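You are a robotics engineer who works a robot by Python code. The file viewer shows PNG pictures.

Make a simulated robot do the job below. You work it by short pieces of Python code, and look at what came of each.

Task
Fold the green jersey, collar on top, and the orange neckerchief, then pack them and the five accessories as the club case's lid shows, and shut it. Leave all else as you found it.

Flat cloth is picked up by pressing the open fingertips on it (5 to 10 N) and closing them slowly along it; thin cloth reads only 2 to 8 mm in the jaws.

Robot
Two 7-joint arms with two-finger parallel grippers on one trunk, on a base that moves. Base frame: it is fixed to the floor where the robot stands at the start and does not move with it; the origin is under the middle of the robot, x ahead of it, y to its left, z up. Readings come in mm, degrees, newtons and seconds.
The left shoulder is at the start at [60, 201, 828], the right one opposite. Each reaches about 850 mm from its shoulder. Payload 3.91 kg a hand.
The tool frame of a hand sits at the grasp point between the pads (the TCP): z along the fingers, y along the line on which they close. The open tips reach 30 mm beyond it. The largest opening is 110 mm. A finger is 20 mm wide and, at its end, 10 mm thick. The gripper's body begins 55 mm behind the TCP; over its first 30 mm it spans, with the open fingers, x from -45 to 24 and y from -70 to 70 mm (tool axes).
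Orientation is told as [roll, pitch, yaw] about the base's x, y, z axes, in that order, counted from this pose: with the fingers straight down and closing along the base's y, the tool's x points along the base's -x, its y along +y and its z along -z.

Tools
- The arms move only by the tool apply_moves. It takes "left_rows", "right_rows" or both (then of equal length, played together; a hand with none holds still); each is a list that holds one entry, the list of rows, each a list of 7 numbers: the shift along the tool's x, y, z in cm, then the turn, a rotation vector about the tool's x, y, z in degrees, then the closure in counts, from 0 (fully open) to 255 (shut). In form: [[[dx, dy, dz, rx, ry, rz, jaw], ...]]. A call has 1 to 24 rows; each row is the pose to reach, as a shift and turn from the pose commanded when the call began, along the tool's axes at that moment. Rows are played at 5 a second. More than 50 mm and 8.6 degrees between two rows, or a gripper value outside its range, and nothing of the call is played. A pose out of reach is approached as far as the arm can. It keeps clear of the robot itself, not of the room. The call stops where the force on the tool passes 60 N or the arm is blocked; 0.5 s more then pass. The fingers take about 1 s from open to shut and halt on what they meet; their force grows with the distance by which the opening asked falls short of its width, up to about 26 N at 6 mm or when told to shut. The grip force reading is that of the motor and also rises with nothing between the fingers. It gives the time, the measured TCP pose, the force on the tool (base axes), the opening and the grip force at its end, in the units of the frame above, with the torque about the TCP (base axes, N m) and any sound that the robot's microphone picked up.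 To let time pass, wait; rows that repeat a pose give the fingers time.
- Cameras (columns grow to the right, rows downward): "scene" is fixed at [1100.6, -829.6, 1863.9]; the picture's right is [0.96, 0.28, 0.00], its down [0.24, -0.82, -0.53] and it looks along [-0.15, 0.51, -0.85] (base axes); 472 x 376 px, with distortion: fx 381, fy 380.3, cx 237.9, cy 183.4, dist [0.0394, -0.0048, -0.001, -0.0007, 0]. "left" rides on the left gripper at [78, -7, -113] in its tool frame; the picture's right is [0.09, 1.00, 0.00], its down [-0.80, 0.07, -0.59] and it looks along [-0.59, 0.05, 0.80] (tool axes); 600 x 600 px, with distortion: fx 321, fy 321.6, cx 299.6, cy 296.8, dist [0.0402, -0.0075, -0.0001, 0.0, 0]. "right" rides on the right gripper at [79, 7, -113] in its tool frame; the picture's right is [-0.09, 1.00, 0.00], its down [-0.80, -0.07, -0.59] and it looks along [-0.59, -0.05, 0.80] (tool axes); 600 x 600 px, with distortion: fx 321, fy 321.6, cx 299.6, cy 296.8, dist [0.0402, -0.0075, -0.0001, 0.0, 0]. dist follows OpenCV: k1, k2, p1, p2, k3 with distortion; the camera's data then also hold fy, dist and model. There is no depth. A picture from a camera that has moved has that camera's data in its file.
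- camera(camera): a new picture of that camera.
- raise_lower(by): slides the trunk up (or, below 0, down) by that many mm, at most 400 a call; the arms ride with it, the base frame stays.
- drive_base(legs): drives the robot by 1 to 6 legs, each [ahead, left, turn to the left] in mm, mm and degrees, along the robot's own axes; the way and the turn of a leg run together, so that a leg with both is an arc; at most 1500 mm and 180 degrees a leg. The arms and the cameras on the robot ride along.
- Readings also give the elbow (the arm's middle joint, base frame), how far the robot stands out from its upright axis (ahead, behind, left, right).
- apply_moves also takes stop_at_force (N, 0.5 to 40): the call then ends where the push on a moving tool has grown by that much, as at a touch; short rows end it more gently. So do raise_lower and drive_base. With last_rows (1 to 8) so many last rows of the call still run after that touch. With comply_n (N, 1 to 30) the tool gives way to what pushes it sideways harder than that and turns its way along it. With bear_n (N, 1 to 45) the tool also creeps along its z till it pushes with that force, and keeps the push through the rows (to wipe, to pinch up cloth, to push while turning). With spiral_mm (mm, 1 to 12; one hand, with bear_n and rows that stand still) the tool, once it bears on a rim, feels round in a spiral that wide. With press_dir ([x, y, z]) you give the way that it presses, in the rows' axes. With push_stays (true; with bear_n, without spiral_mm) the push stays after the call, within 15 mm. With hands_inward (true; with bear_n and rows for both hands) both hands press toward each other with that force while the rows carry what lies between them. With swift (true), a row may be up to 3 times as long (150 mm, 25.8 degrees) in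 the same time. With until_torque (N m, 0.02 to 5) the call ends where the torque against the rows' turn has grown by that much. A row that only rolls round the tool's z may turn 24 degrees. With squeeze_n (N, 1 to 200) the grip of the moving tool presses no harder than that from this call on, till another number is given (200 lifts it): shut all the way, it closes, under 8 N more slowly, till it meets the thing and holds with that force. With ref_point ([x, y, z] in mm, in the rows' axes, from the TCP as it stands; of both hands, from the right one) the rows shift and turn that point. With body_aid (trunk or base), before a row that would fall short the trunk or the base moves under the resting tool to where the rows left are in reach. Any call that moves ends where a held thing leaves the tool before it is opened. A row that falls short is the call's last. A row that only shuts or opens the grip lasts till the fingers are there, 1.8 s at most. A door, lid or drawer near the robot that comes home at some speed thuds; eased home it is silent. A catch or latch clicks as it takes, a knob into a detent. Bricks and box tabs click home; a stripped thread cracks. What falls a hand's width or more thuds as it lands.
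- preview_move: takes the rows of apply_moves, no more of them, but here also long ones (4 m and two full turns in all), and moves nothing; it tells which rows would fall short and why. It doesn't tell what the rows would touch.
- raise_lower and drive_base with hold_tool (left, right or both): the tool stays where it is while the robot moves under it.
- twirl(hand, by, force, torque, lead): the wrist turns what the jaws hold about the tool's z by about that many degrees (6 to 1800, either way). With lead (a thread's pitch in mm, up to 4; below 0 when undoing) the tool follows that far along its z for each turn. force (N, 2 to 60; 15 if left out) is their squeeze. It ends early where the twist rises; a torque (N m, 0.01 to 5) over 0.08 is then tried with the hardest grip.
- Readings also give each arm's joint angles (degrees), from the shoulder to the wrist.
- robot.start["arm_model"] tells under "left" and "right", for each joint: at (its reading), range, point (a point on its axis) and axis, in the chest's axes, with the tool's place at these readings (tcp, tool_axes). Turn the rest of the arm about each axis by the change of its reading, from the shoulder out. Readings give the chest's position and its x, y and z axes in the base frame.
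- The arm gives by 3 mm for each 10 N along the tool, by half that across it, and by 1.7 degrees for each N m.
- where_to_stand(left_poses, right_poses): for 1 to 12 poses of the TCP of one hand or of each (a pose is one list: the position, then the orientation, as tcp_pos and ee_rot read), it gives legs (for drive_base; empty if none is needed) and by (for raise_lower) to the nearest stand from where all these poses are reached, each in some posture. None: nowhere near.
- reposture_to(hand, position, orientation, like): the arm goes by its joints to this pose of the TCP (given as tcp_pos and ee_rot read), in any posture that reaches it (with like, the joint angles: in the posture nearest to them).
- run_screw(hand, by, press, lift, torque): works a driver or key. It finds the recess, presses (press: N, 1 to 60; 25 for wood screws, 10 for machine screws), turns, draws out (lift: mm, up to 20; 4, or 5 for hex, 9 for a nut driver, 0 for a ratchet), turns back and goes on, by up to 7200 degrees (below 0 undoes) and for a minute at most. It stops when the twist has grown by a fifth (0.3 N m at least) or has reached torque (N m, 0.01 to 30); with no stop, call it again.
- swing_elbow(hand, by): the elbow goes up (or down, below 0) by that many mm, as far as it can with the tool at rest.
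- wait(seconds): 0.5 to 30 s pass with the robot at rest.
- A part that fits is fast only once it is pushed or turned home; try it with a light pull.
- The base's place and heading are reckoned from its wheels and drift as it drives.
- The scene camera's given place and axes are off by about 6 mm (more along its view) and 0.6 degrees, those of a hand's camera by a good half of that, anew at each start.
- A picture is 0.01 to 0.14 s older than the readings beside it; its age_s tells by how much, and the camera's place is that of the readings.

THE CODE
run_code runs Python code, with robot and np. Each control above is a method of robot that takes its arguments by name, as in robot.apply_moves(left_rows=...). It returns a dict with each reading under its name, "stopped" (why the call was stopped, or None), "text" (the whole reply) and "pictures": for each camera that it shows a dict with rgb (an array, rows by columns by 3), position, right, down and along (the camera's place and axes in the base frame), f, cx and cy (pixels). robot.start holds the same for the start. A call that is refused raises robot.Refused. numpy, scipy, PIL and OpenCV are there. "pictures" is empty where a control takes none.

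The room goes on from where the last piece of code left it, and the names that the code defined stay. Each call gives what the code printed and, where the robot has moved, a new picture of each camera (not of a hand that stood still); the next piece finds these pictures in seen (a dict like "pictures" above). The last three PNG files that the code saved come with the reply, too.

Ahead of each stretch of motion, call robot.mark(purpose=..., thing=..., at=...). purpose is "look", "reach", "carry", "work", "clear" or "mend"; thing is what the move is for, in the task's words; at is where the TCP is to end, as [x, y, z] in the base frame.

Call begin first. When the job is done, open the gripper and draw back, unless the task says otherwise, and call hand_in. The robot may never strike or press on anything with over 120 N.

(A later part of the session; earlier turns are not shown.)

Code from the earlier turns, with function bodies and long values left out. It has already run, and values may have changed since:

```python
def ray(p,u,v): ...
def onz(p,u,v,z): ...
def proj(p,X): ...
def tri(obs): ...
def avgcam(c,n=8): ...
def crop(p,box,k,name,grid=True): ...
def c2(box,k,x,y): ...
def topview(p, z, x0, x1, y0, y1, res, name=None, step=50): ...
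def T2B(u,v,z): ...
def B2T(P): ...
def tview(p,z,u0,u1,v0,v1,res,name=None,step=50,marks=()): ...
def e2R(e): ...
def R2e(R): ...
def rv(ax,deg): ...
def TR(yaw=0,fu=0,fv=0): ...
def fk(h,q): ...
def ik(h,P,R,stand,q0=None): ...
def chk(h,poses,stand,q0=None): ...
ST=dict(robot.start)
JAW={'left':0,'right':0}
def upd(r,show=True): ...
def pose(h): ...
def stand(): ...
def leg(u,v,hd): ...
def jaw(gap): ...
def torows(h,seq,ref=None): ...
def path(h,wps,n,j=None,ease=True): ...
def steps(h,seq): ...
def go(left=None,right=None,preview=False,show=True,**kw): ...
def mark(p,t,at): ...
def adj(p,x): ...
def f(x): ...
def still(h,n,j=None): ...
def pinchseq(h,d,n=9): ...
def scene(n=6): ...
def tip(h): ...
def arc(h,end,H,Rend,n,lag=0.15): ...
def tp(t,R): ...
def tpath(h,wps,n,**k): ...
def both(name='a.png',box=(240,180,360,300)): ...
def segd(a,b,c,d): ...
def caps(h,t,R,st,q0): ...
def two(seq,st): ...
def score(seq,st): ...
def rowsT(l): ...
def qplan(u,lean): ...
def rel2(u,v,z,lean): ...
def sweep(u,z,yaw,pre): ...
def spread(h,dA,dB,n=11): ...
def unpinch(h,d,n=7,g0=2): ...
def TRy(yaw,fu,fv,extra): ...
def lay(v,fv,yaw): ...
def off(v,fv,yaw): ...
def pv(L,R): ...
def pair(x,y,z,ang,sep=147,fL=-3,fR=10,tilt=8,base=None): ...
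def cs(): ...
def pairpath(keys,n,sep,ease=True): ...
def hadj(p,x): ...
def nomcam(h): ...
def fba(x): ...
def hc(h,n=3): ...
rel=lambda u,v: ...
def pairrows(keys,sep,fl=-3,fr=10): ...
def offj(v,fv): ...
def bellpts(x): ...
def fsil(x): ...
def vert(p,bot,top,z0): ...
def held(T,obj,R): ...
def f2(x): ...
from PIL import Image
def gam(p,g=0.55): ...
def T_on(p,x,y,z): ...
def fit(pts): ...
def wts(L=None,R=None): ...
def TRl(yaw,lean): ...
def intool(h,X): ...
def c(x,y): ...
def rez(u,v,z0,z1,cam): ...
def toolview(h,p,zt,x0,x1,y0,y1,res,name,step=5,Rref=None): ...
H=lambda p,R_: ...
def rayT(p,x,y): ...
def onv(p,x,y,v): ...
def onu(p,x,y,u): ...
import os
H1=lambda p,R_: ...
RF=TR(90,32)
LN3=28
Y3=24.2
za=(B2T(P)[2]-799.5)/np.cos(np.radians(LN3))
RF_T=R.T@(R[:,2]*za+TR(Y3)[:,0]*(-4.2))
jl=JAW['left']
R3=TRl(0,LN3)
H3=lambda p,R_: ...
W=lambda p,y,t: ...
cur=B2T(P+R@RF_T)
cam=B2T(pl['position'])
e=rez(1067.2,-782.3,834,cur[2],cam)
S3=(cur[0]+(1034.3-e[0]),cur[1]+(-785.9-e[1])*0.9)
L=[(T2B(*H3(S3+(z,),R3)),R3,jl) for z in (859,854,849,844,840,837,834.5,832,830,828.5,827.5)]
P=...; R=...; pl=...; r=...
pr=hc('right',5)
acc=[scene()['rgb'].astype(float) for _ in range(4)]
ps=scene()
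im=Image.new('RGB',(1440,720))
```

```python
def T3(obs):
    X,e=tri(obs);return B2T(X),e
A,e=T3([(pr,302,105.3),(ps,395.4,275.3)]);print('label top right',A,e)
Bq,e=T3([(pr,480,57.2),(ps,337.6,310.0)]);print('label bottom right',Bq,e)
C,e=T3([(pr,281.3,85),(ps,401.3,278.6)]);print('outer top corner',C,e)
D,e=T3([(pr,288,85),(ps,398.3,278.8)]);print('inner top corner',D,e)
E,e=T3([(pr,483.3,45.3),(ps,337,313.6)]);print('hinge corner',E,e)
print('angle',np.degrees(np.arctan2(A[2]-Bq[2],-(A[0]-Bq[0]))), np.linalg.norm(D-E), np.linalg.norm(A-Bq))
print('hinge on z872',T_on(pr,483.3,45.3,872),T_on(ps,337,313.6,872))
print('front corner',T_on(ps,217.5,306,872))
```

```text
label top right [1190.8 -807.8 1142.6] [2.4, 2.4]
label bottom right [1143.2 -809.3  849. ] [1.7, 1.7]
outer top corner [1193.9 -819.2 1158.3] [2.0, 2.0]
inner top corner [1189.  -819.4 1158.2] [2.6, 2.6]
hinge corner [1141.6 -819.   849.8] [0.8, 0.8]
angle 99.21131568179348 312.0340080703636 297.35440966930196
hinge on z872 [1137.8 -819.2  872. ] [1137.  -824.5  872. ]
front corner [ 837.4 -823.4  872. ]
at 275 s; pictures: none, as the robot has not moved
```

```python
HG=np.array([1137.5,872.]); LL=304.5; BA,BB=286.5,34.
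def dn(th):
    t=np.radians(th);return np.array([-np.cos(t),np.sin(t)]),np.array([np.sin(t),np.cos(t)])
def fp(psi):
    s=np.radians(psi);return np.array([np.sin(s),-np.cos(s)]),np.array([np.cos(s),np.sin(s)])
VR=-752.; DD=20.
def fork(th,psi=32,back=0):
    d,n=dn(th);f,p=fp(psi);phi=np.radians(th-90+psi)
    E=HG+LL*d+2.5*n;t=E+(DD-back)*f-DD*np.tan(phi)/2*p
    return (t[0],VR,t[1]),TR(90,psi),abs(DD*np.tan(phi))+5/np.cos(phi)+7
VL=-572.
def hand(th,psi,yaw,back=0,dep=16):
    d,n=dn(th);f,p=fp(psi);b=HG+BA*d+BB*n;t=b+(dep-back)*f
    return (t[0],VL,t[1]),TR(yaw,psi)
t0=tip('left');tr=tuple(tip('right'))
for yaw in (-90,90):
    s=np.sign(yaw)
    Lw=[((t0[0]-8,t0[1]+2,885),R3),((980,-650,935),TR(s*15,28)),((900,-550,1040),TR(s*45,28)),((920,-550,1160),TR(s*75,30)),hand(58,32,yaw,back=70),hand(58,32,yaw,back=70),hand(58,32,yaw,back=70),hand(58,32,yaw),hand(58,32,yaw),hand(40,36,yaw),hand(20,38,yaw),hand(0,40,yaw),hand(0,40,yaw,back=70)]
    Rw=[(tr,RF)]*4+[fork(98)[:2],fork(78)[:2],fork(58)[:2],fork(58)[:2],fork(58,back=60)[:2]]+[((900,-850,1200),RF)]*4
    print(yaw,robot.preview_move(left_rows=[torows('left',rowsT(Lw))],right_rows=[torows('right',rowsT(Rw))])['text'][:600])
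    q=ST['left_joint angles']
    for t,Rx in Lw:
        q,e,pts=ik('left',T2B(*tp(t,Rx)),Rx,stand(),q);print('   ',q,round(e,2),pts[3],pts[5])
```

```text
-90 left hand would fall short: row 5, 6, 7, 8, 9, 10, 11 (row 5: joint 7 at its end (1 is at the shoulder); short by 72.0 mm and 16.0 degrees; another posture of the arm reaches the last pose; with body_aid the robot looks for a place from which the rows are in reach)
    [ -43.4   94.1   11.5   26.   127.9  -61.6 -116.5] 0.0 [ 762.3 -537.7 1166. ] [ 940.2 -783.3 1092.5]
    [ -41.3   60.9    2.7   82.4  123.   -43.2 -112.3] 0.0 [ 738.9 -438.4 1330.7] [ 869.7 -650.  1142.5]
    [ -42.1   32.5    3.6  107.   127.5  -46.3 -145.6] 0.0 [ 652.  -328.4 1418.5] [ 789.7 -550.  1247.5]
    [  -0.1   58.9   87.5   94.5   90.1 -104.9 -169. ] 14.08 [ 806.5 -252.2 1273.5] [ 792.1 -552.3 1357.6]
    [  -8.1   48.8   65.3   96.    90.   -85.8 -169. ] 101.24 [ 768.6 -269.2 1330.9] [ 789.2 -580.2 1318. ]
    [  -8.1   48.7   65.3   96.    90.   -85.8 -169. ] 101.24 [ 768.6 -269.2 1331. ] [ 789.2 -580.2 1318. ]
    [  -8.1   48.8   65.3   96.    90.   -85.8 -169. ] 101.24 [ 768.6 -269.2 1330.9] [ 789.2 -580.2 1318. ]
    [ -13.6   46.3   43.9   96.2   90.   -67.2 -169. ] 93.01 [ 754.5 -285.8 1348.4] [ 830.4 -574.4 1257.5]
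    [ -13.6   46.3   43.9   96.2   90.   -67.2 -169. ] 93.01 [ 754.5 -285.8 1348.4] [ 830.4 -574.4 1257.5]
    [ -11.3   47.5   50.1  104.1   90.   -72.2 -169. ] 28.77 [ 761.5 -279.3 1340.4] [ 790.  -573.6 1240.9]
    [ -35.9   42.2   16.9  114.6   94.8  -50.8 -156.1] 0.0 [ 700.8 -350.9 1390.1] [ 745.1 -572.  1174.6]
    [ -44.9   56.3    6.1  120.    75.4  -47.6 -126.8] 0.0 [ 716.4 -433.9 1353.4] [ 710.3 -572.1 1073.8]
    [ -55.7   45.8    4.2  125.2   90.   -46.3 -132.7] 0.0 [ 653.5 -419.2 1399.1] [ 665.3 -572.1 1127.4]
90 every row is in reach
    [ -43.4   94.1   11.5   26.   127.9  -61.6 -116.5] 0.0 [ 762.3 -537.7 1166. ] [ 940.2 -783.3 1092.5]
    [-42.9  60.8   0.2  82.4 125.5 -41.9 -83.6] 0.0 [ 733.3 -444.  1333. ] [ 869.7 -650.  1142.5]
    [-45.9  32.5  -1.3 107.  130.3 -44.5 -57.5] 0.0 [ 643.4 -336.4 1421.6] [ 789.7 -550.  1247.5]
    [-48.   25.8  -0.7  92.4 139.7 -60.6 -43. ] 0.0 [ 615.4 -310.  1432.4] [ 802.6 -550.  1363.5]
    [-45.1  34.6  -1.1  77.2 140.2 -62.5 -34.4] 0.0 [ 652.4 -343.7 1417.2] [ 861.4 -572.  1378.1]
    [-44.6  34.6  -0.4  77.2 139.7 -62.7 -34.2] 0.0 [ 653.5 -342.6 1416.8] [ 861.4 -572.  1378.1]
    [-44.4  34.6  -0.1  77.2 139.6 -62.8 -34.1] 0.0 [ 653.9 -342.3 1416.7] [ 861.4 -572.  1378.1]
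    [-40.   40.8  -0.6  77.6 137.1 -54.8 -32.7] 0.0 [ 686.3 -357.5 1398.1] [ 898.5 -572.  1318.7]
    [-39.8  40.8  -0.2  77.6 136.8 -54.9 -32.6] 0.0 [ 686.9 -356.9 1397.9] [ 898.5 -572.  1318.7]
    [-46.4  35.9  -1.7  99.5 122.9 -45.4  -9.3] 0.0 [ 653.6 -352.7 1415.6] [ 811.2 -572.  1259.4]
    [-51.2  40.9  -2.  114.6 102.6 -39.9  21.5] 0.0 [ 655.7 -385.9 1408.3] [ 745.1 -572.  1174.5]
    [-50.4  56.1  -0.1 120.   76.6 -42.8  54.9] 0.0 [ 695.7 -450.2 1360.6] [ 710.2 -572.1 1073.8]
    [-57.8  45.8   1.9 125.2  90.7 -44.7  47.3] 0.0 [ 646.  -423.3 1401. ] [ 665.3 -572.1 1127.4]
at 275 s; pictures: scene
```

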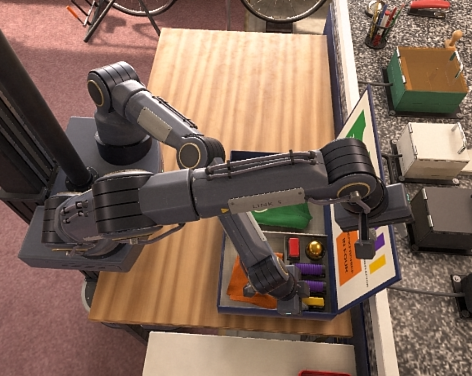

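```python
VL=-565.
mark('clear','reflector',tp((t0[0]-6,t0[1]+1.5,885),R3))
P,R=pose('left'); Pn=P+T2B(0,0.8,0)-T2B(0,0,0)
r=go(left=[(Pn,R,jaw(26.5))]*2)
pl=hc('left',3); crop(gam(pl,0.7),(220,150,600,360),3,'a.png')
hp=hand(58,32,90,back=75)
t0=tip('left')
L=tpath('left',[((t0[0]-6,t0[1]+1.5,884),R3,jaw(26.5),2.6),((985,-670,935),TR(13,28),jaw(26.5),7.2),((905,-560,1040),TR(44,28),jaw(26.5),12.6),((915,-555,1160),TR(74,30),jaw(26.5),17),(hp[0],hp[1],jaw(26.5),20)],20)
f1=fork(98,back=45);f2=fork(98)
Rr=still('right',11)+tpath('right',[(f1[0],f1[1],jaw(40),3.5),(f2[0],f2[1],jaw(38),9)],9)
r=go(left=L,right=Rr,preview=True)
if 'every row is in reach' in r['text']:
    mark('reach',"club case's lid",tp(f2[0],f2[1]))
    r=go(left=L,right=Rr)
    ps=scene(); tview(gam(ps,0.8),825,800,1160,-850,-310,0.45,'b.png',50)
```

```text
t 275.8 stopped None
  left T [1044.5 -783.4  867. ] rot [-0.1, -28.1, 12.7] F [-0.6  0.5  0.2] gap 26.2 gf 0.1 q [-38.8, 100.6, 31.0, 22.7, 105.5, -62.7, -114.0]
  right T [1136.3 -751.6 1247.3] rot [-32.0, -0.1, 102.9] F [-0.3  0.1  0. ] gap 40.3 gf 0.1 q [-3.4, 36.6, 10.9, 47.2, -31.2, 68.4, -81.2]
  > left joints allow a turn about the tool's z of: [50.0, -290.0]
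  > stops so far: 1
steps [(np.float64(40.4), np.float64(7.3)), (np.float64(11.4), np.float64(0.1))]
every row is in reach
t 281.1 stopped None
  left T [ 968.4 -564.1 1208.2] rot [-31.8, 0.1, 102.7] F [-0.7  0.7 -0.1] gap 26.2 gf 0.0 q [-25.6, 35.4, 29.7, 78.9, 123.0, -71.6, -25.8]
  right T [1169.2 -750.5 1177.9] rot [-31.9, -0.1, 102.4] F [-0.4  0.2  0. ] gap 37.2 gf 0.1 q [-1.1, 42.9, 9.8, 48.8, -31.7, 60.0, -80.0]
  > left joints allow a turn about the tool's z of: [150.0, -210.0]
  > right joints allow a turn about the tool's z of: [270.0, -100.0]
  > stops so far: 1
at 281 s; pictures: scene, right, left, a.png, b.png
```

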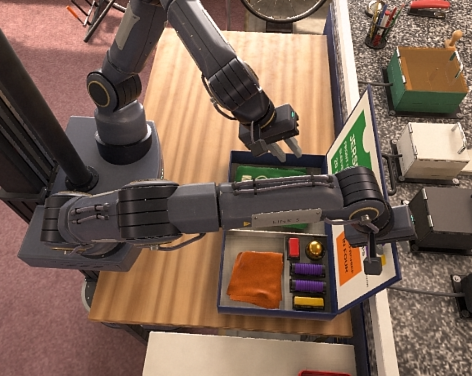

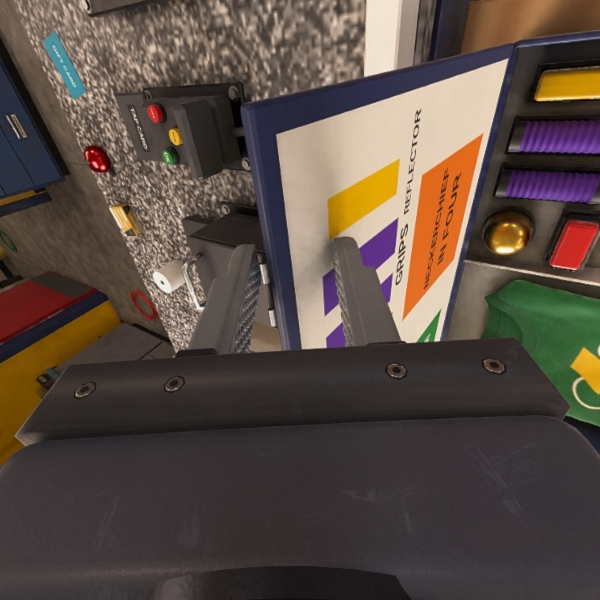

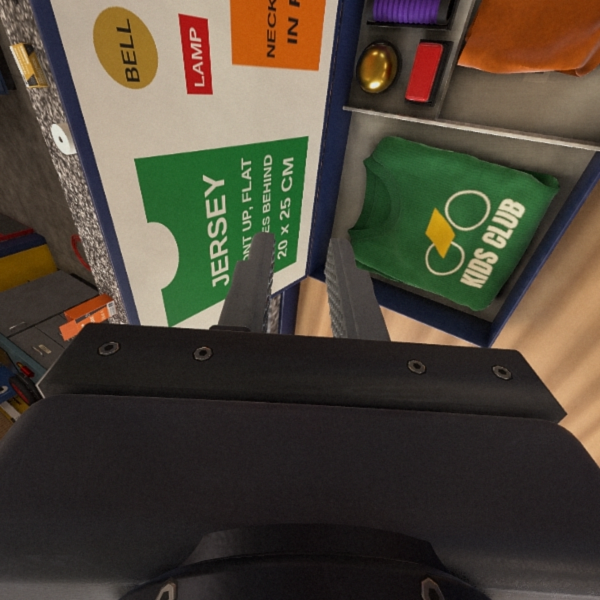

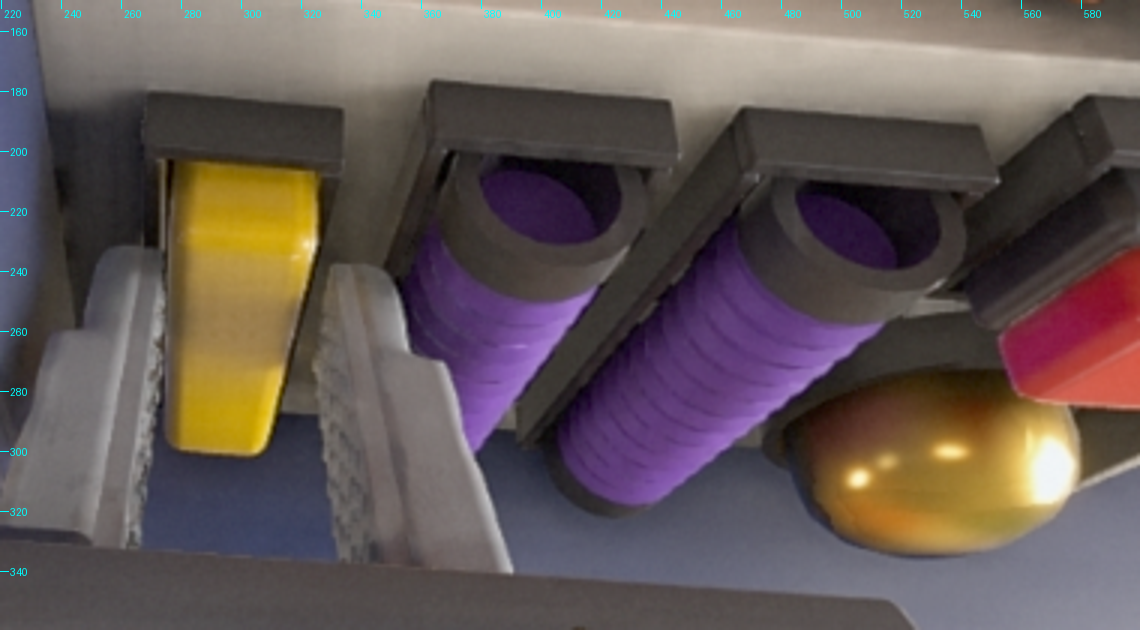

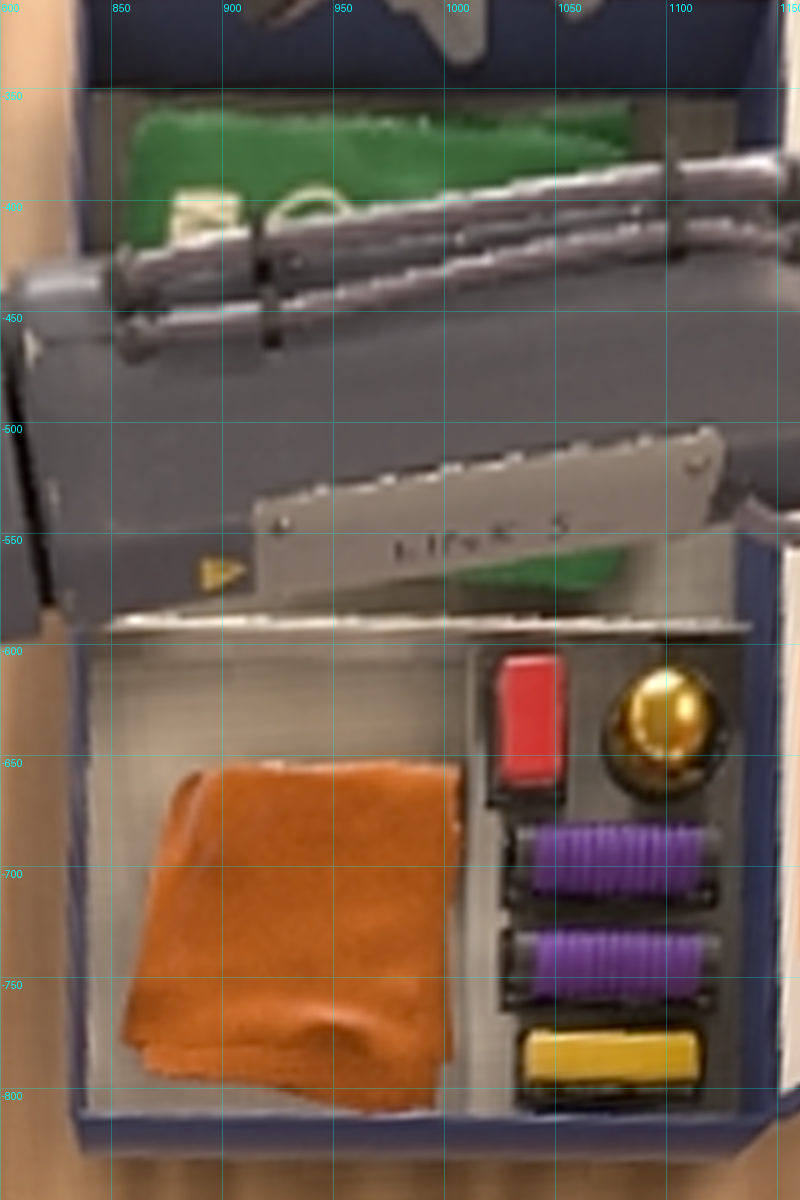

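```python
pr2=hc('right',4)
crop(gam(pr2,0.6),(230,90,290,150),12,'a.png'); crop(gam(pr2,0.5),(490,25,550,85),12,'b.png')
im=Image.new('RGB',(1440,720)); [im.paste(Image.open(n),(720*i,0)) for i,n in enumerate(('a.png','b.png'))]; os.remove('a.png');os.remove('b.png'); im.save('d.png')
print(B2T(pr2['position']))
for nm,o in [('label top right',[(pr,302,105.3),(pr2,276.5,134)]),('outer top',[(pr,281.3,85),(pr2,240.5,103.5)])]:
    print(nm,T3(o))
# top edge line seen from both places
for nm,a,b in [('outer',(pr,[(281.6,90),(284.5,125)]),(pr2,[(241,110),(247,150)]))]:
    for p,l in (a,b):
        for z in (1165,1173,1180): print(nm,z,[T_on(p,x,y,z) for x,y in l])
print(tip('right'))
```

```text
[1105.1 -829.3 1265.8]
label top right (array([1177.1, -809.3, 1167.9]), [0.2, 0.2])
outer top (array([1183.5, -819.1, 1175.9]), [0.0, 0.0])
outer 1165 [array([1191.3, -816.2, 1165. ]), array([1191.6, -799.6, 1165. ])]
outer 1173 [array([1185.7, -816.9, 1173. ]), array([1186. , -801.1, 1173. ])]
outer 1180 [array([1180.8, -817.5, 1180. ]), array([1181.2, -802.4, 1180. ])]
outer 1165 [array([1193.3, -815.9, 1165. ]), array([1193.8, -802.9, 1165. ])]
outer 1173 [array([1186.3, -817. , 1173. ]), array([1186.8, -805. , 1173. ])]
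outer 1180 [array([1180.2, -817.9, 1180. ]), array([1180.6, -806.8, 1180. ])]
[1185.1 -750.5 1152.4]
at 281 s; pictures: d.png
```

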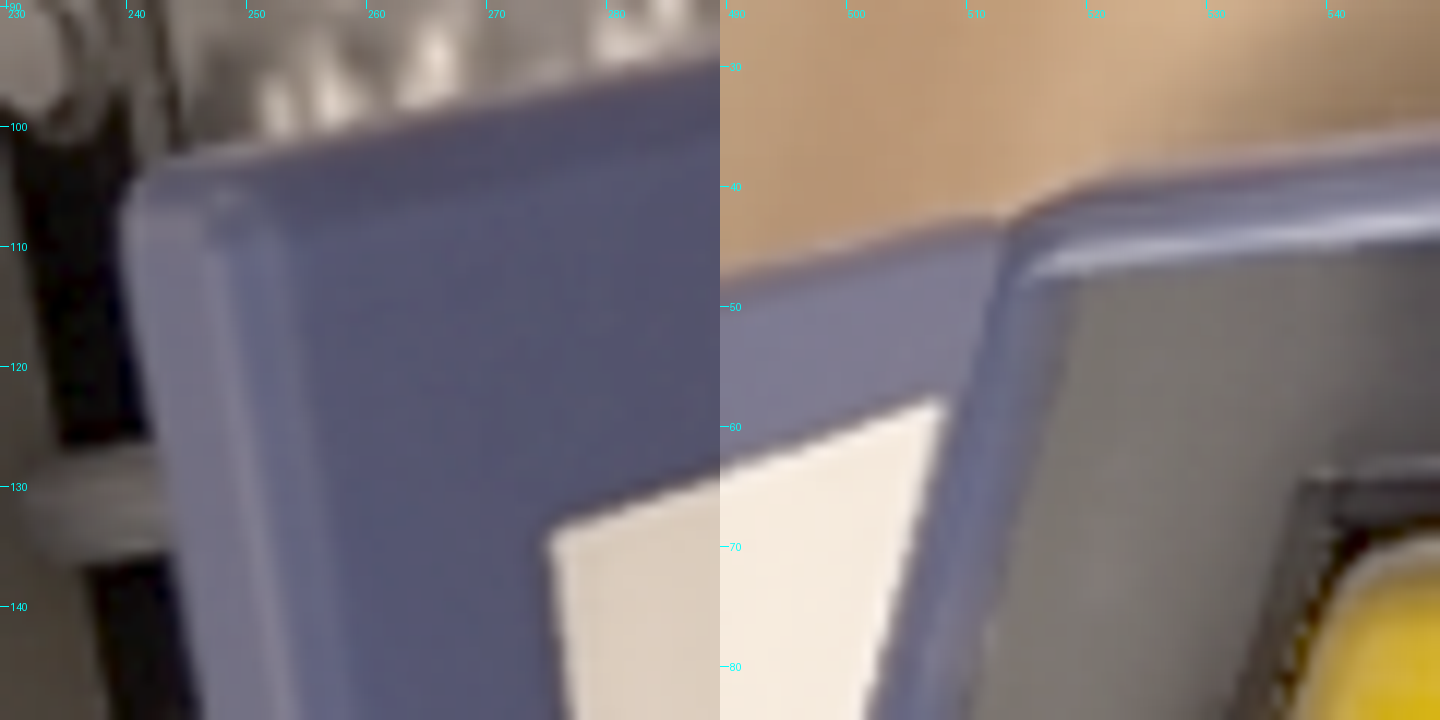

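```python
LL=306.
def forkrow(th):
    t,Rx,g=fork(th);return (T2B(*tp(t,Rx)),Rx,jaw(max(g+1,13.5)))
mark('work',"club case's lid",tp(*fork(58)[:2]))
r=go(right=[forkrow(t) for t in (97.3,96.4,95.5,94.6,93.7)],stop_at_force=8)
F=B2T(ST['right_force'])
if r['stopped'] is None and np.linalg.norm(F)<5:
    ths=[91.8,89,85.6,82,78.2,74.4,70.6,67,63.8,61.2,59.2,58]
    r=go(right=[forkrow(t) for t in ths])
    pl=hc('left',4); crop(gam(pl,0.6),(150,0,450,340),4,'a.png')
```

```text
t 282.6 stopped None
  left T [ 967.7 -564.  1207.4] rot [-31.8, 0.1, 102.7] F [-0.6  0.9 -0.2] gap 26.2 gf 0.0 q [-25.6, 35.3, 29.7, 79.2, 123.0, -71.5, -25.6]
  right T [1148.9 -751.6 1181.7] rot [-32.1, 0.0, 102.6] F [0.8 0.3 2.1] gap 27.7 gf 0.6 q [-0.7, 38.4, 9.7, 55.8, -31.8, 57.7, -78.7]
  > right joints allow a turn about the tool's z of: [280.0, -100.0]
  > stops so far: 1
t 285.4 stopped None
  left T [ 967.6 -564.2 1207.4] rot [-31.8, 0.1, 102.7] F [-0.7  0.9  0.1] gap 26.2 gf 0.0 q [-25.5, 35.4, 29.7, 79.0, 123.0, -71.5, -25.7]
  right T [ 971.5 -752.7 1141. ] rot [-32.0, 0.4, 102.6] F [-0.3  0.1 -0.5] gap 13.3 gf 0.2 q [0.1, 10.0, 7.0, 104.1, -35.9, 39.7, -66.6]
  > right joints allow a turn about the tool's z of: [250.0, -110.0]
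  > stops so far: 1
at 285 s; pictures: scene, right, a.png
```

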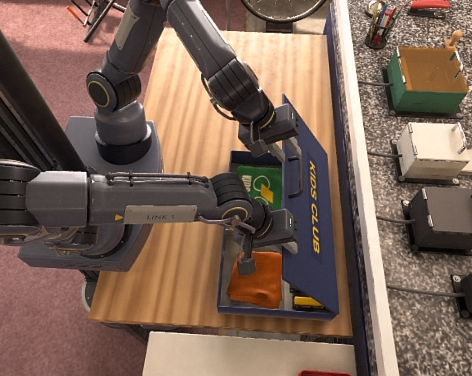

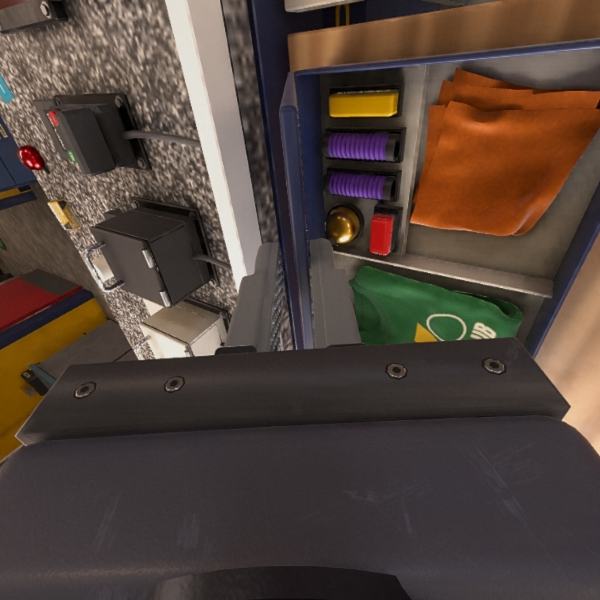

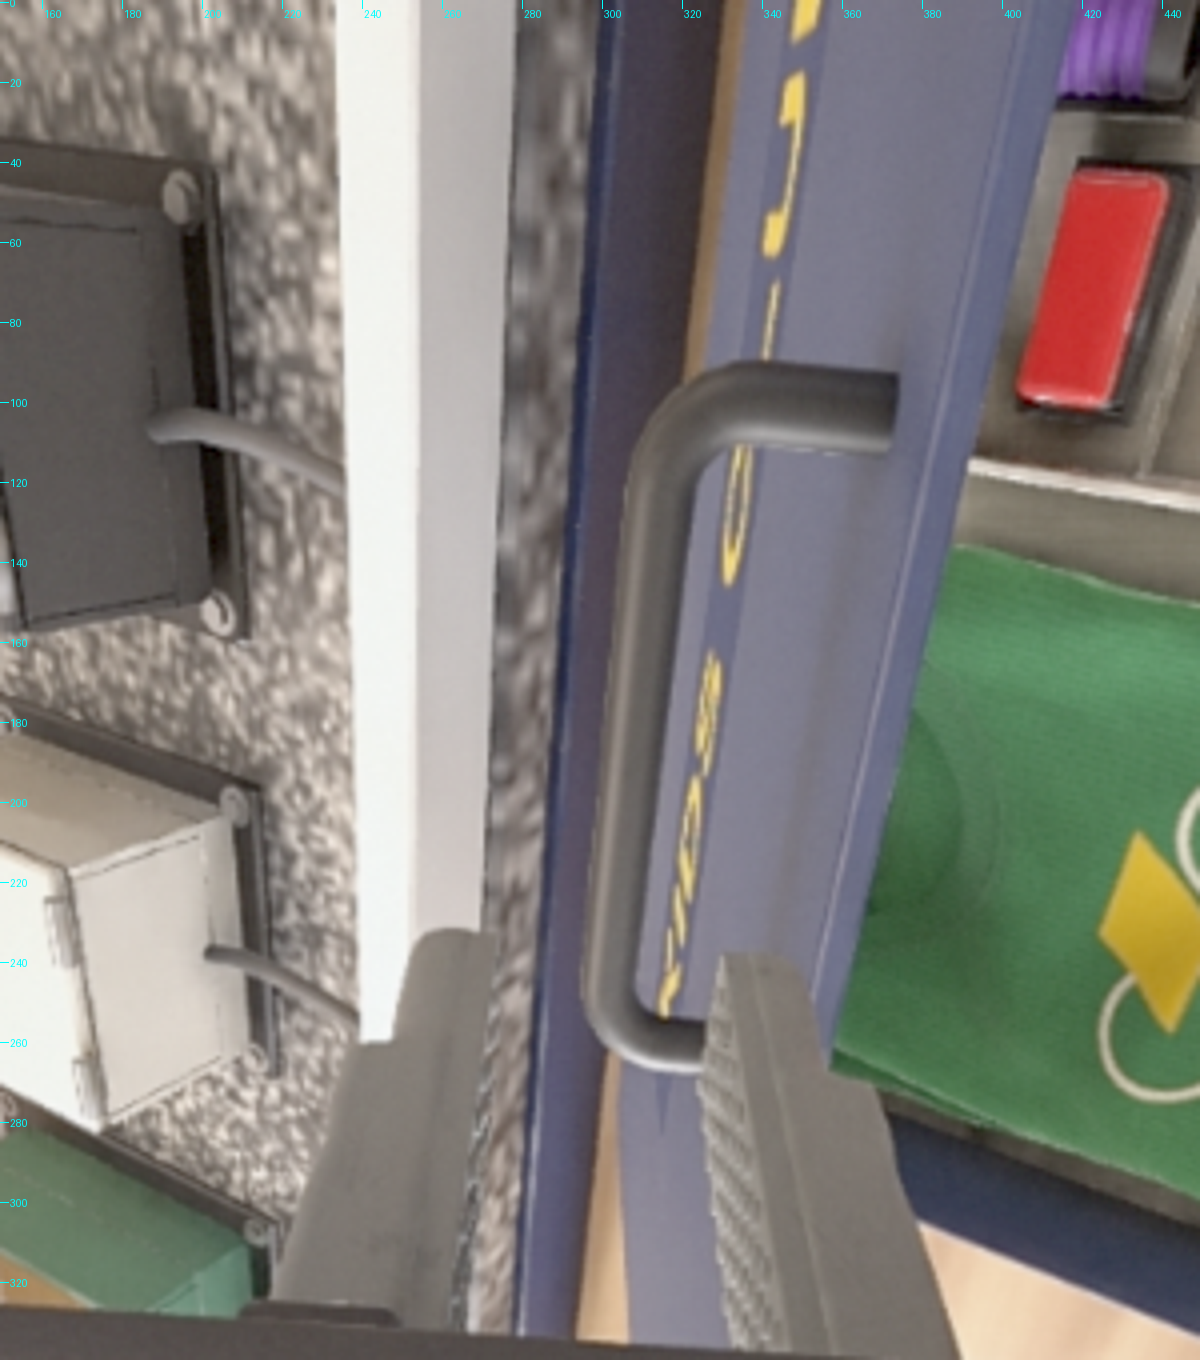

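```python
acc=[scene()['rgb'].astype(float) for _ in range(4)]
ps=scene(); ps['rgb']=np.mean(acc,0).astype(np.uint8)
crop(gam(ps,0.5),(275,145,320,205),18,'a.png')
d,n=dn(58)
def onlid(p,x,y,a):
    o,dd=rayT(p,x,y);s=(a-(o[[0,2]]-HG)@d)/(dd[[0,2]]@d);X=o+dd*s;return X,round(float((X[[0,2]]-HG)@n),1)
for a in (276,286,296):
    print(a,'bar',onlid(pl,313,125,a),onlid(pl,303,240,a),'post foot',onlid(pl,373,102,a),'far post',onlid(pl,322,261,a))
print('edge',onlid(pl,389,80,306),onlid(pl,401,80,306),onlid(pl,357,225,306),onlid(pl,365,225,306))
print(tip('left'))
```

```text
276 bar (array([1017.2, -611.6, 1122.3]), 30.6) (array([1016. , -538. , 1121.5]), 29.2) post foot (array([ 989.9, -625.7, 1105.2]), -1.6) far post (array([1002.4, -522. , 1113. ]), 13.1)
286 bar (array([1012.4, -613.1, 1131.1]), 31.2) (array([1011.2, -543. , 1130.3]), 29.8) post foot (array([ 986.4, -626.6, 1114.8]), 0.5) far post (array([ 998.2, -527.7, 1122.2]), 14.5)
296 bar (array([1007.6, -614.5, 1139.9]), 31.8) (array([1006.5, -548. , 1139.1]), 30.4) post foot (array([ 982.9, -627.4, 1124.4]), 2.6) far post (array([ 994.1, -533.4, 1131.4]), 15.9)
edge (array([ 974.8, -637.2, 1131.1]), -0.7) (array([ 970.1, -637.7, 1128.2]), -6.2) (array([ 975. , -565.7, 1131.3]), -0.4) (array([ 970.9, -566.1, 1128.7]), -5.2)
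[ 983.4 -564.2 1181.9]
at 285 s; pictures: a.png
```

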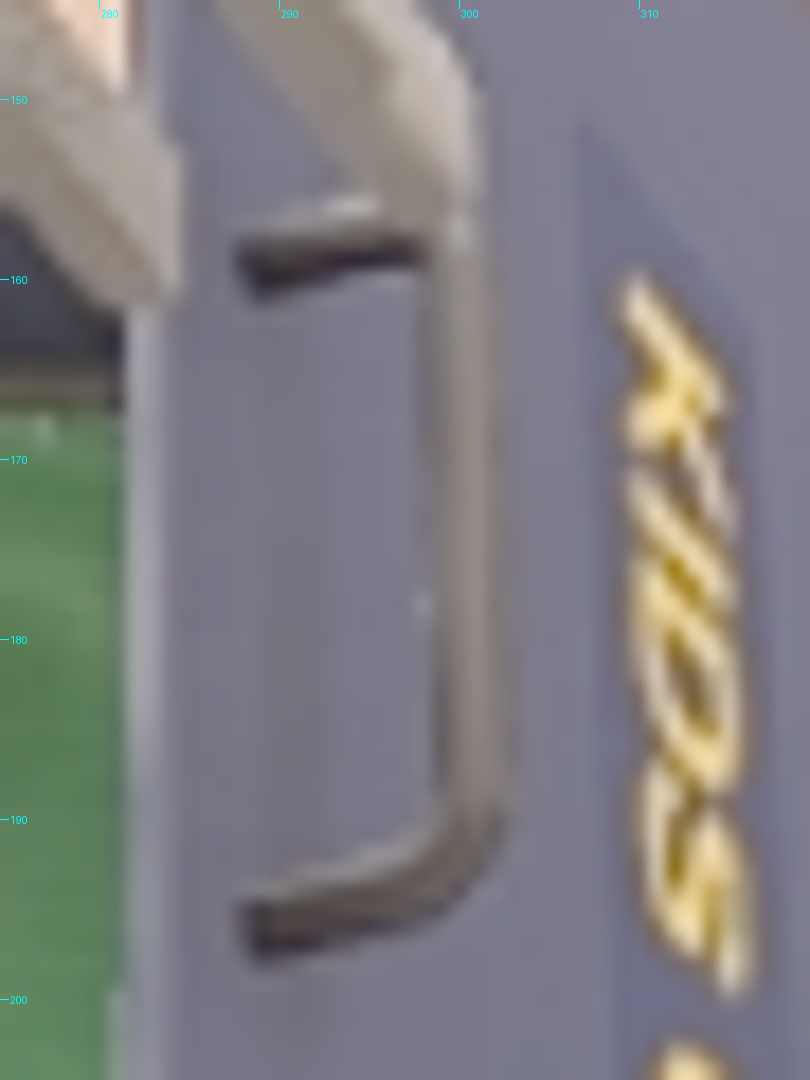

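```python
TH0=57.0; d,n=dn(TH0); bar=np.array([1012.6,1129.2]); BA=float((bar-HG)@d); BB=float((bar-HG)@n); print(BA,BB)
VL=-568.
h1=hand(TH0,32,90,back=32);h2=hand(TH0,32.5,90)
mark('reach',"club case's lid handle",tp(h2[0],h2[1]))
L=tpath('left',[(h1[0],h1[1],jaw(21),3),(h2[0],h2[1],jaw(20),6)],6)
r=go(left=L)
pl=hc('left',3); crop(gam(pl,0.6),(200,100,420,340),4,'a.png')
if np.linalg.norm(ST['left_force'])<4:
    r=go(left=still('left',2,255),squeeze_n=7)
    pl=hc('left',3); crop(gam(pl,0.6),(200,100,420,340),4,'b.png')
```

```text
283.73148554894 35.33120586948154
t 286.9 stopped None
  left T [1005.6 -568.2 1141.1] rot [-32.5, -0.1, 102.3] F [-0.7  0.8  0. ] gap 21.3 gf 0.0 q [-23.2, 42.2, 26.7, 80.3, 117.5, -63.1, -22.8]
  right T [ 971.5 -752.4 1141.1] rot [-31.9, 0.4, 102.6] F [-1.3  0.1 -1. ] gap 13.7 gf 0.5 q [0.0, 10.0, 7.0, 104.1, -35.9, 39.8, -66.6]
  > left joints allow a turn about the tool's z of: [150.0, -220.0]
  > stops so far: 1
t 288.5 stopped None
  left T [1005.1 -568.  1141.5] rot [-32.8, -0.1, 102.1] F [-1.3  2.5  0.1] gap 9.9 gf 15.1 q [-23.2, 42.0, 26.7, 80.6, 117.3, -62.9, -22.7]
  right T [ 971.7 -752.1 1141.1] rot [-31.9, 0.4, 102.6] F [-0.4 -0.3  0.1] gap 13.3 gf 0.1 q [0.0, 10.1, 7.0, 104.0, -35.9, 39.8, -66.7]
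  > left joints allow a turn about the tool's z of: [150.0, -220.0]
  > stops so far: 1
at 289 s; pictures: scene, left, a.png, b.png
```

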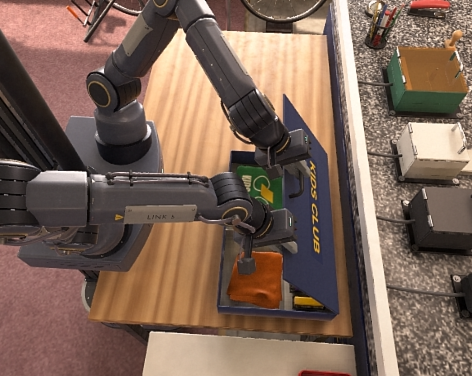

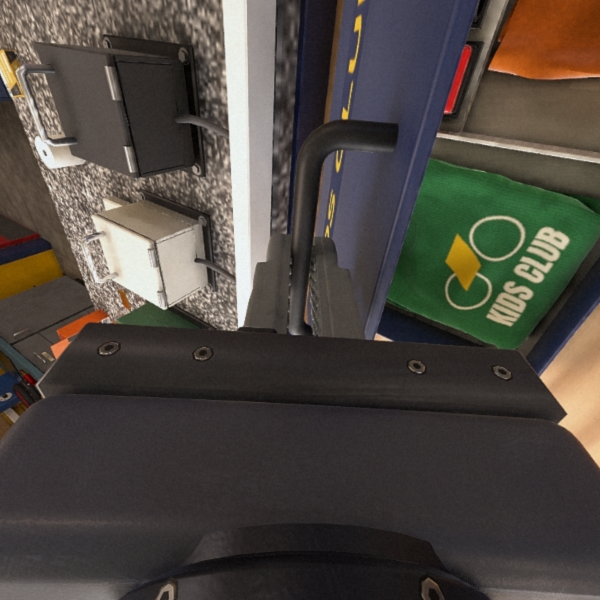

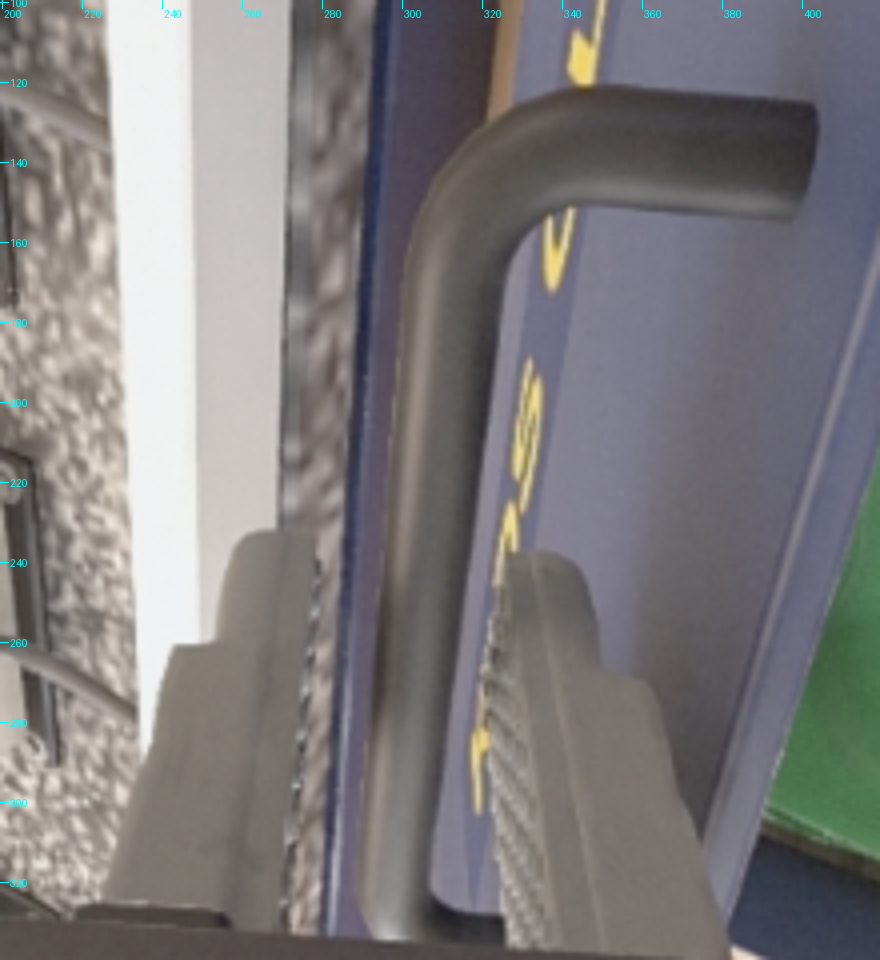

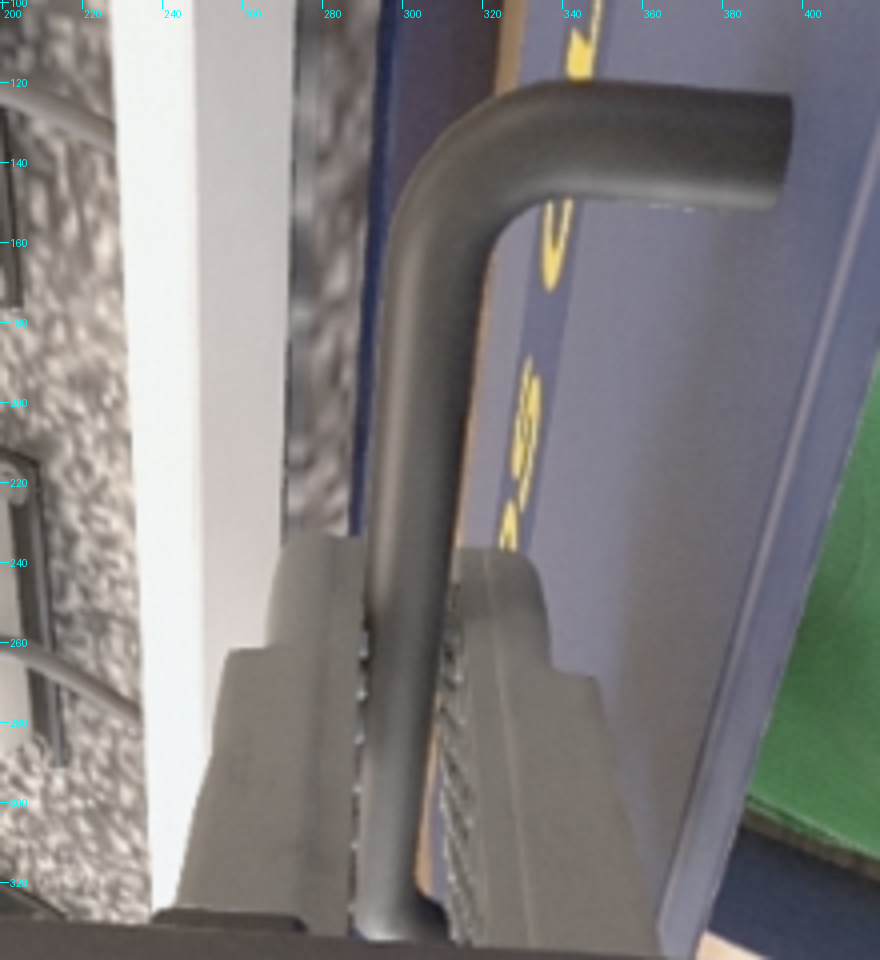

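```python
print('post', onv(pl,370,135,-626.5), 'tips',tip('left'))
tl=tip('left'); PS0=32.8; f,p=fp(PS0); bar=tl[[0,2]]-16*f
rel=bar-HG; rad=np.linalg.norm(rel); TH1=np.degrees(np.arctan2(rel[1],-rel[0])-np.arctan2(BB,BA)); print(rad,np.hypot(BA,BB),TH1)
sc=rad/np.hypot(BA,BB); BA*=sc; BB*=sc; VL=tl[1]
psi=lambda th: PS0+(42-PS0)*(TH1-th)/TH1
def hrow(th):
    t,Rx=hand(th,psi(max(th,0)),89.6);return (T2B(*tp(t,Rx)),Rx,255)
w=np.array([.3,.6,.85]+[1]*10+[.9,.7,.5,.3]); ths=TH1-(TH1-3.0)*np.cumsum(w)/w.sum()
L=[hrow(TH1)]*3+[hrow(t) for t in ths]
tr=tip('right'); f32,_=fp(32)
b1=(tr[0]-45*f32[0],tr[1],tr[2]-45*f32[1])
Rr=tpath('right',[(b1,RF,jaw(17),3),((935,-775,1195),RF,jaw(40),6),((905,-815,1215),TR(90,28),jaw(60),10)],10,ease=False)
Rr=Rr+[Rr[-1]]*(len(L)-len(Rr))
r=go(left=L,right=Rr,preview=True)
if 'every row is in reach' in r['text']:
    t,Rx=hand(0,42,89.6); mark('work',"club case's lid",tp(t,Rx))
    r=go(left=L,right=Rr)
```

```text
post [ 995.8 -626.5 1120.2] tips [1021.3 -568.1 1116.3]
286.3681023043413 285.9228042671658 57.060313780128475
steps [(np.float64(19.2), np.float64(0.6)), (np.float64(20.3), np.float64(1.0))]
every row is in reach
t 292.9 stopped None
  left T [ 846.2 -569.6  933.2] rot [-41.5, -0.1, 102.4] F [3.9 2.  0. ] gap 9.9 gf 14.6 q [-38.1, 54.8, 14.5, 121.2, 74.1, -55.0, 50.1]
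  right T [ 891.2 -816.2 1240.2] rot [-28.0, -0.1, 102.8] F [-0.4 -0.  -0.2] gap 60.0 gf 0.0 q [2.2, -6.6, 4.1, 98.1, -20.7, 61.1, -87.5]
  > left joints allow a turn about the tool's z of: [230.0, -150.0]
  > right joints allow a turn about the tool's z of: [260.0, -80.0]
  > stops so far: 1
at 293 s; pictures: scene, right, left
```

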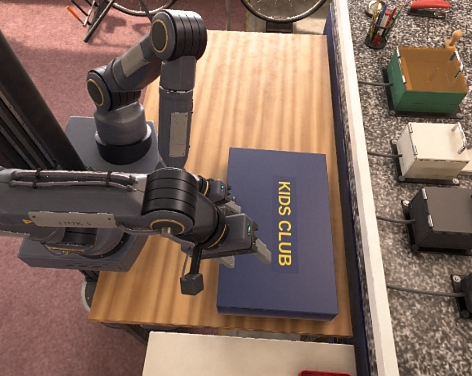

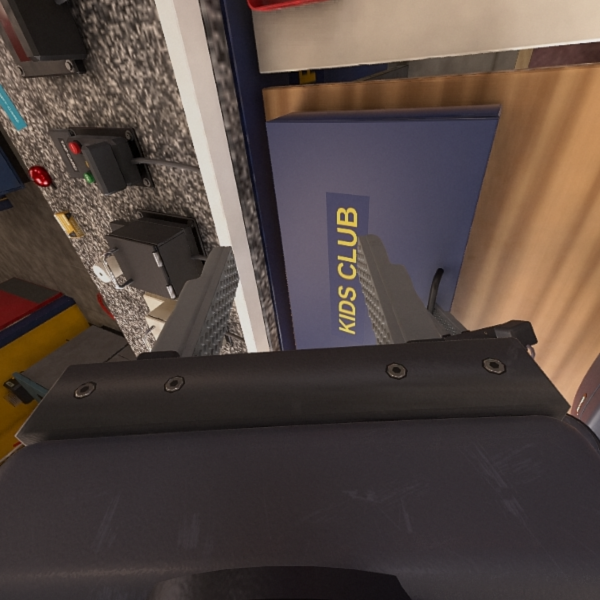

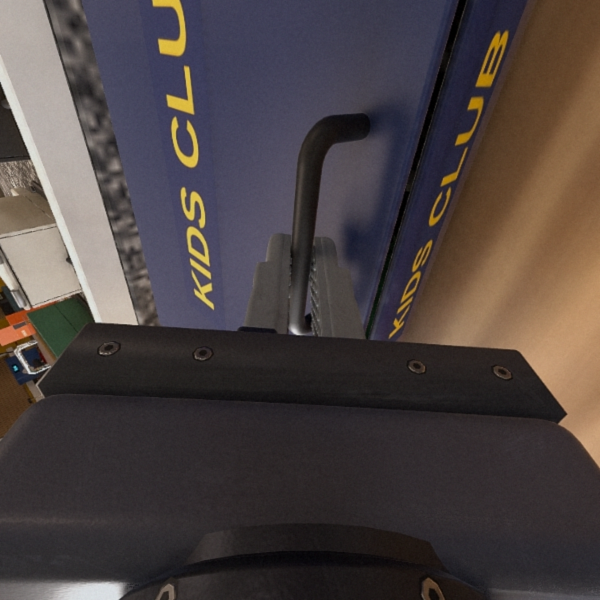

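```python
P,R=pose('left')
L=[(P+T2B(du,0,-dz)-T2B(0,0,0),R,255) for du,dz in ((0.3,3.5),(0.4,7),(0.4,10),(0.3,12.5),(0.1,14.5),(0,16),(-0.2,17.5),(-0.3,19),(-0.4,20.5))]
r=go(left=L,stop_at_force=9)
pl=hc('left',4); crop(gam(pl,0.55),(300,0,540,340),4,'a.png')
print(tip('left'))
```

```text
t 294.4 stopped stopped in row 4 (left hand): the force on the tool changed by as much as was asked; the commanded pose now lies on the row's line, as far along as the tool got
  left T [ 845.5 -569.7  928.8] rot [-41.6, -0.1, 102.4] F [-2.8  1.4 -0.1] gap 9.9 gf 14.6 q [-38.1, 55.6, 14.3, 121.2, 73.2, -55.1, 51.0]
  right T [ 890.5 -816.4 1240.7] rot [-28.1, -0.1, 102.8] F [-0.1 -0.1 -0.3] gap 60.0 gf 0.1 q [2.2, -6.6, 4.1, 97.9, -20.7, 61.2, -87.5]
  > left joints allow a turn about the tool's z of: [230.0, -160.0]
  > stops so far: 1
  > stopped in row 4 (left hand): the force on the tool changed by as much as was asked; the commanded pose now lies on the row's line, as far along as the tool got
[ 865.4 -569.7  906.4]
at 294 s; pictures: scene, left, a.png
```

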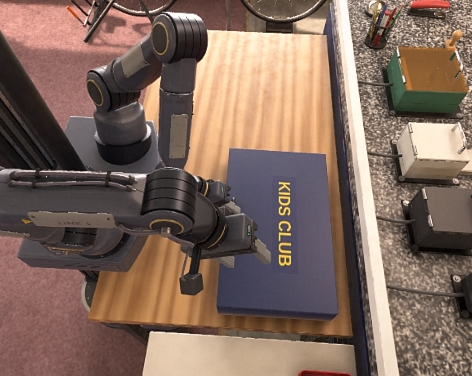

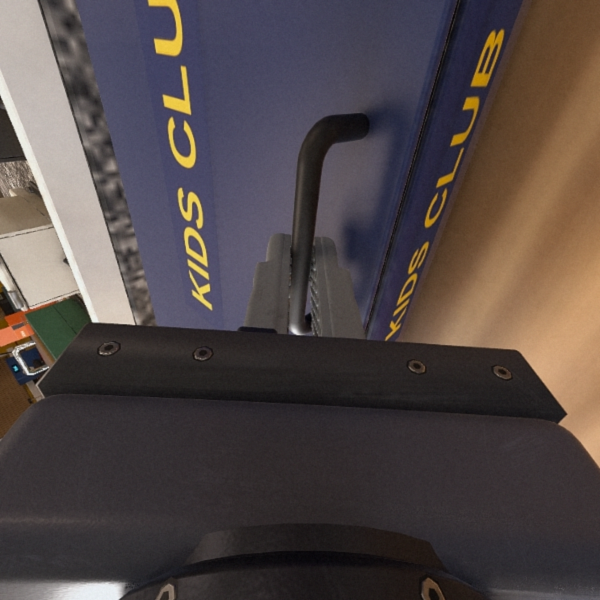

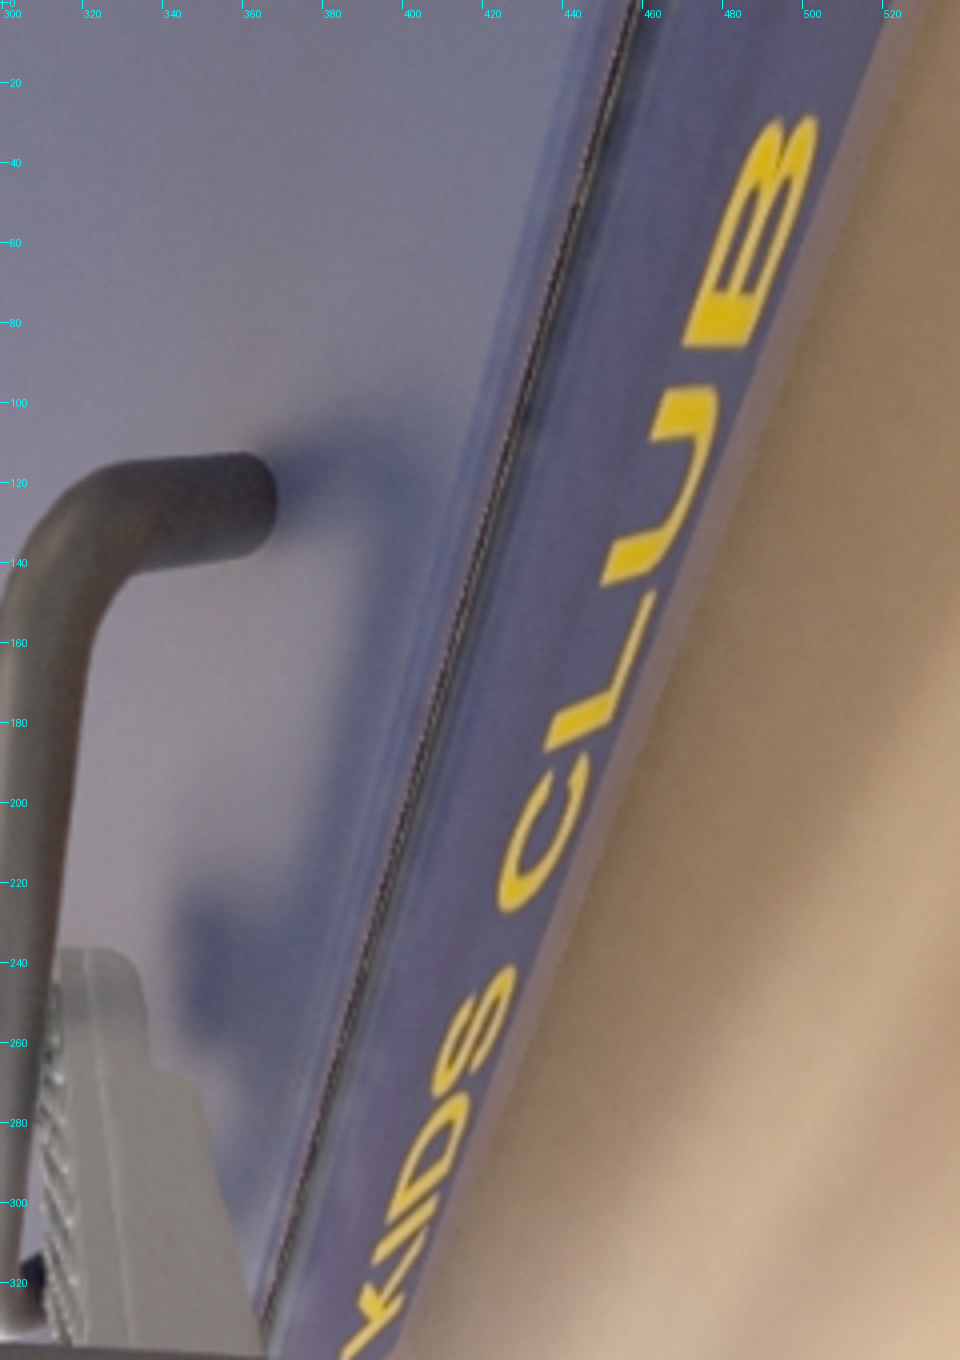

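```python
pl=hc('left',8)
crop(gam(pl,0.45),(410,20,480,90),14,'a.png')
print(B2T(pl['position']))
print('post foot',onv(pl,361,125,-626.5),'bar',onv(pl,322,130,-626.5))
g=pl['rgb'].astype(float)
for row in (40,100):
    xs=np.arange(400,530) if row==40 else np.arange(395,500)
    print(row,[(int(x),int(g[row-1:row+2,x].mean())) for x in xs if (425<=x<=462 if row==40 else 410<=x<=445)])
```

```text
[ 776.1 -648.4 1018.6]
post foot [ 860.1 -626.5  880.2] bar [ 860.  -626.5  908. ]
40 [(425, 71), (426, 71), (427, 71), (428, 70), (429, 71), (430, 71), (431, 71), (432, 71), (433, 70), (434, 67), (435, 61), (436, 58), (437, 58), (438, 59), (439, 56), (440, 50), (441, 46), (442, 46), (443, 47), (444, 48), (445, 54), (446, 23), (447, 15), (448, 32), (449, 21), (450, 18), (451, 22), (452, 26), (453, 27), (454, 30), (455, 37), (456, 43), (457, 44), (458, 43), (459, 43), (460, 44), (461, 44), (462, 44)]
100 [(410, 64), (411, 64), (412, 65), (413, 66), (414, 66), (415, 67), (416, 68), (417, 69), (418, 67), (419, 60), (420, 58), (421, 60), (422, 60), (423, 56), (424, 50), (425, 47), (426, 48), (427, 48), (428, 49), (429, 28), (430, 17), (431, 29), (432, 17), (433, 21), (434, 27), (435, 28), (436, 28), (437, 33), (438, 39), (439, 41), (440, 39), (441, 39), (442, 42), (443, 42), (444, 44), (445, 45)]
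at 294 s; pictures: a.png
```

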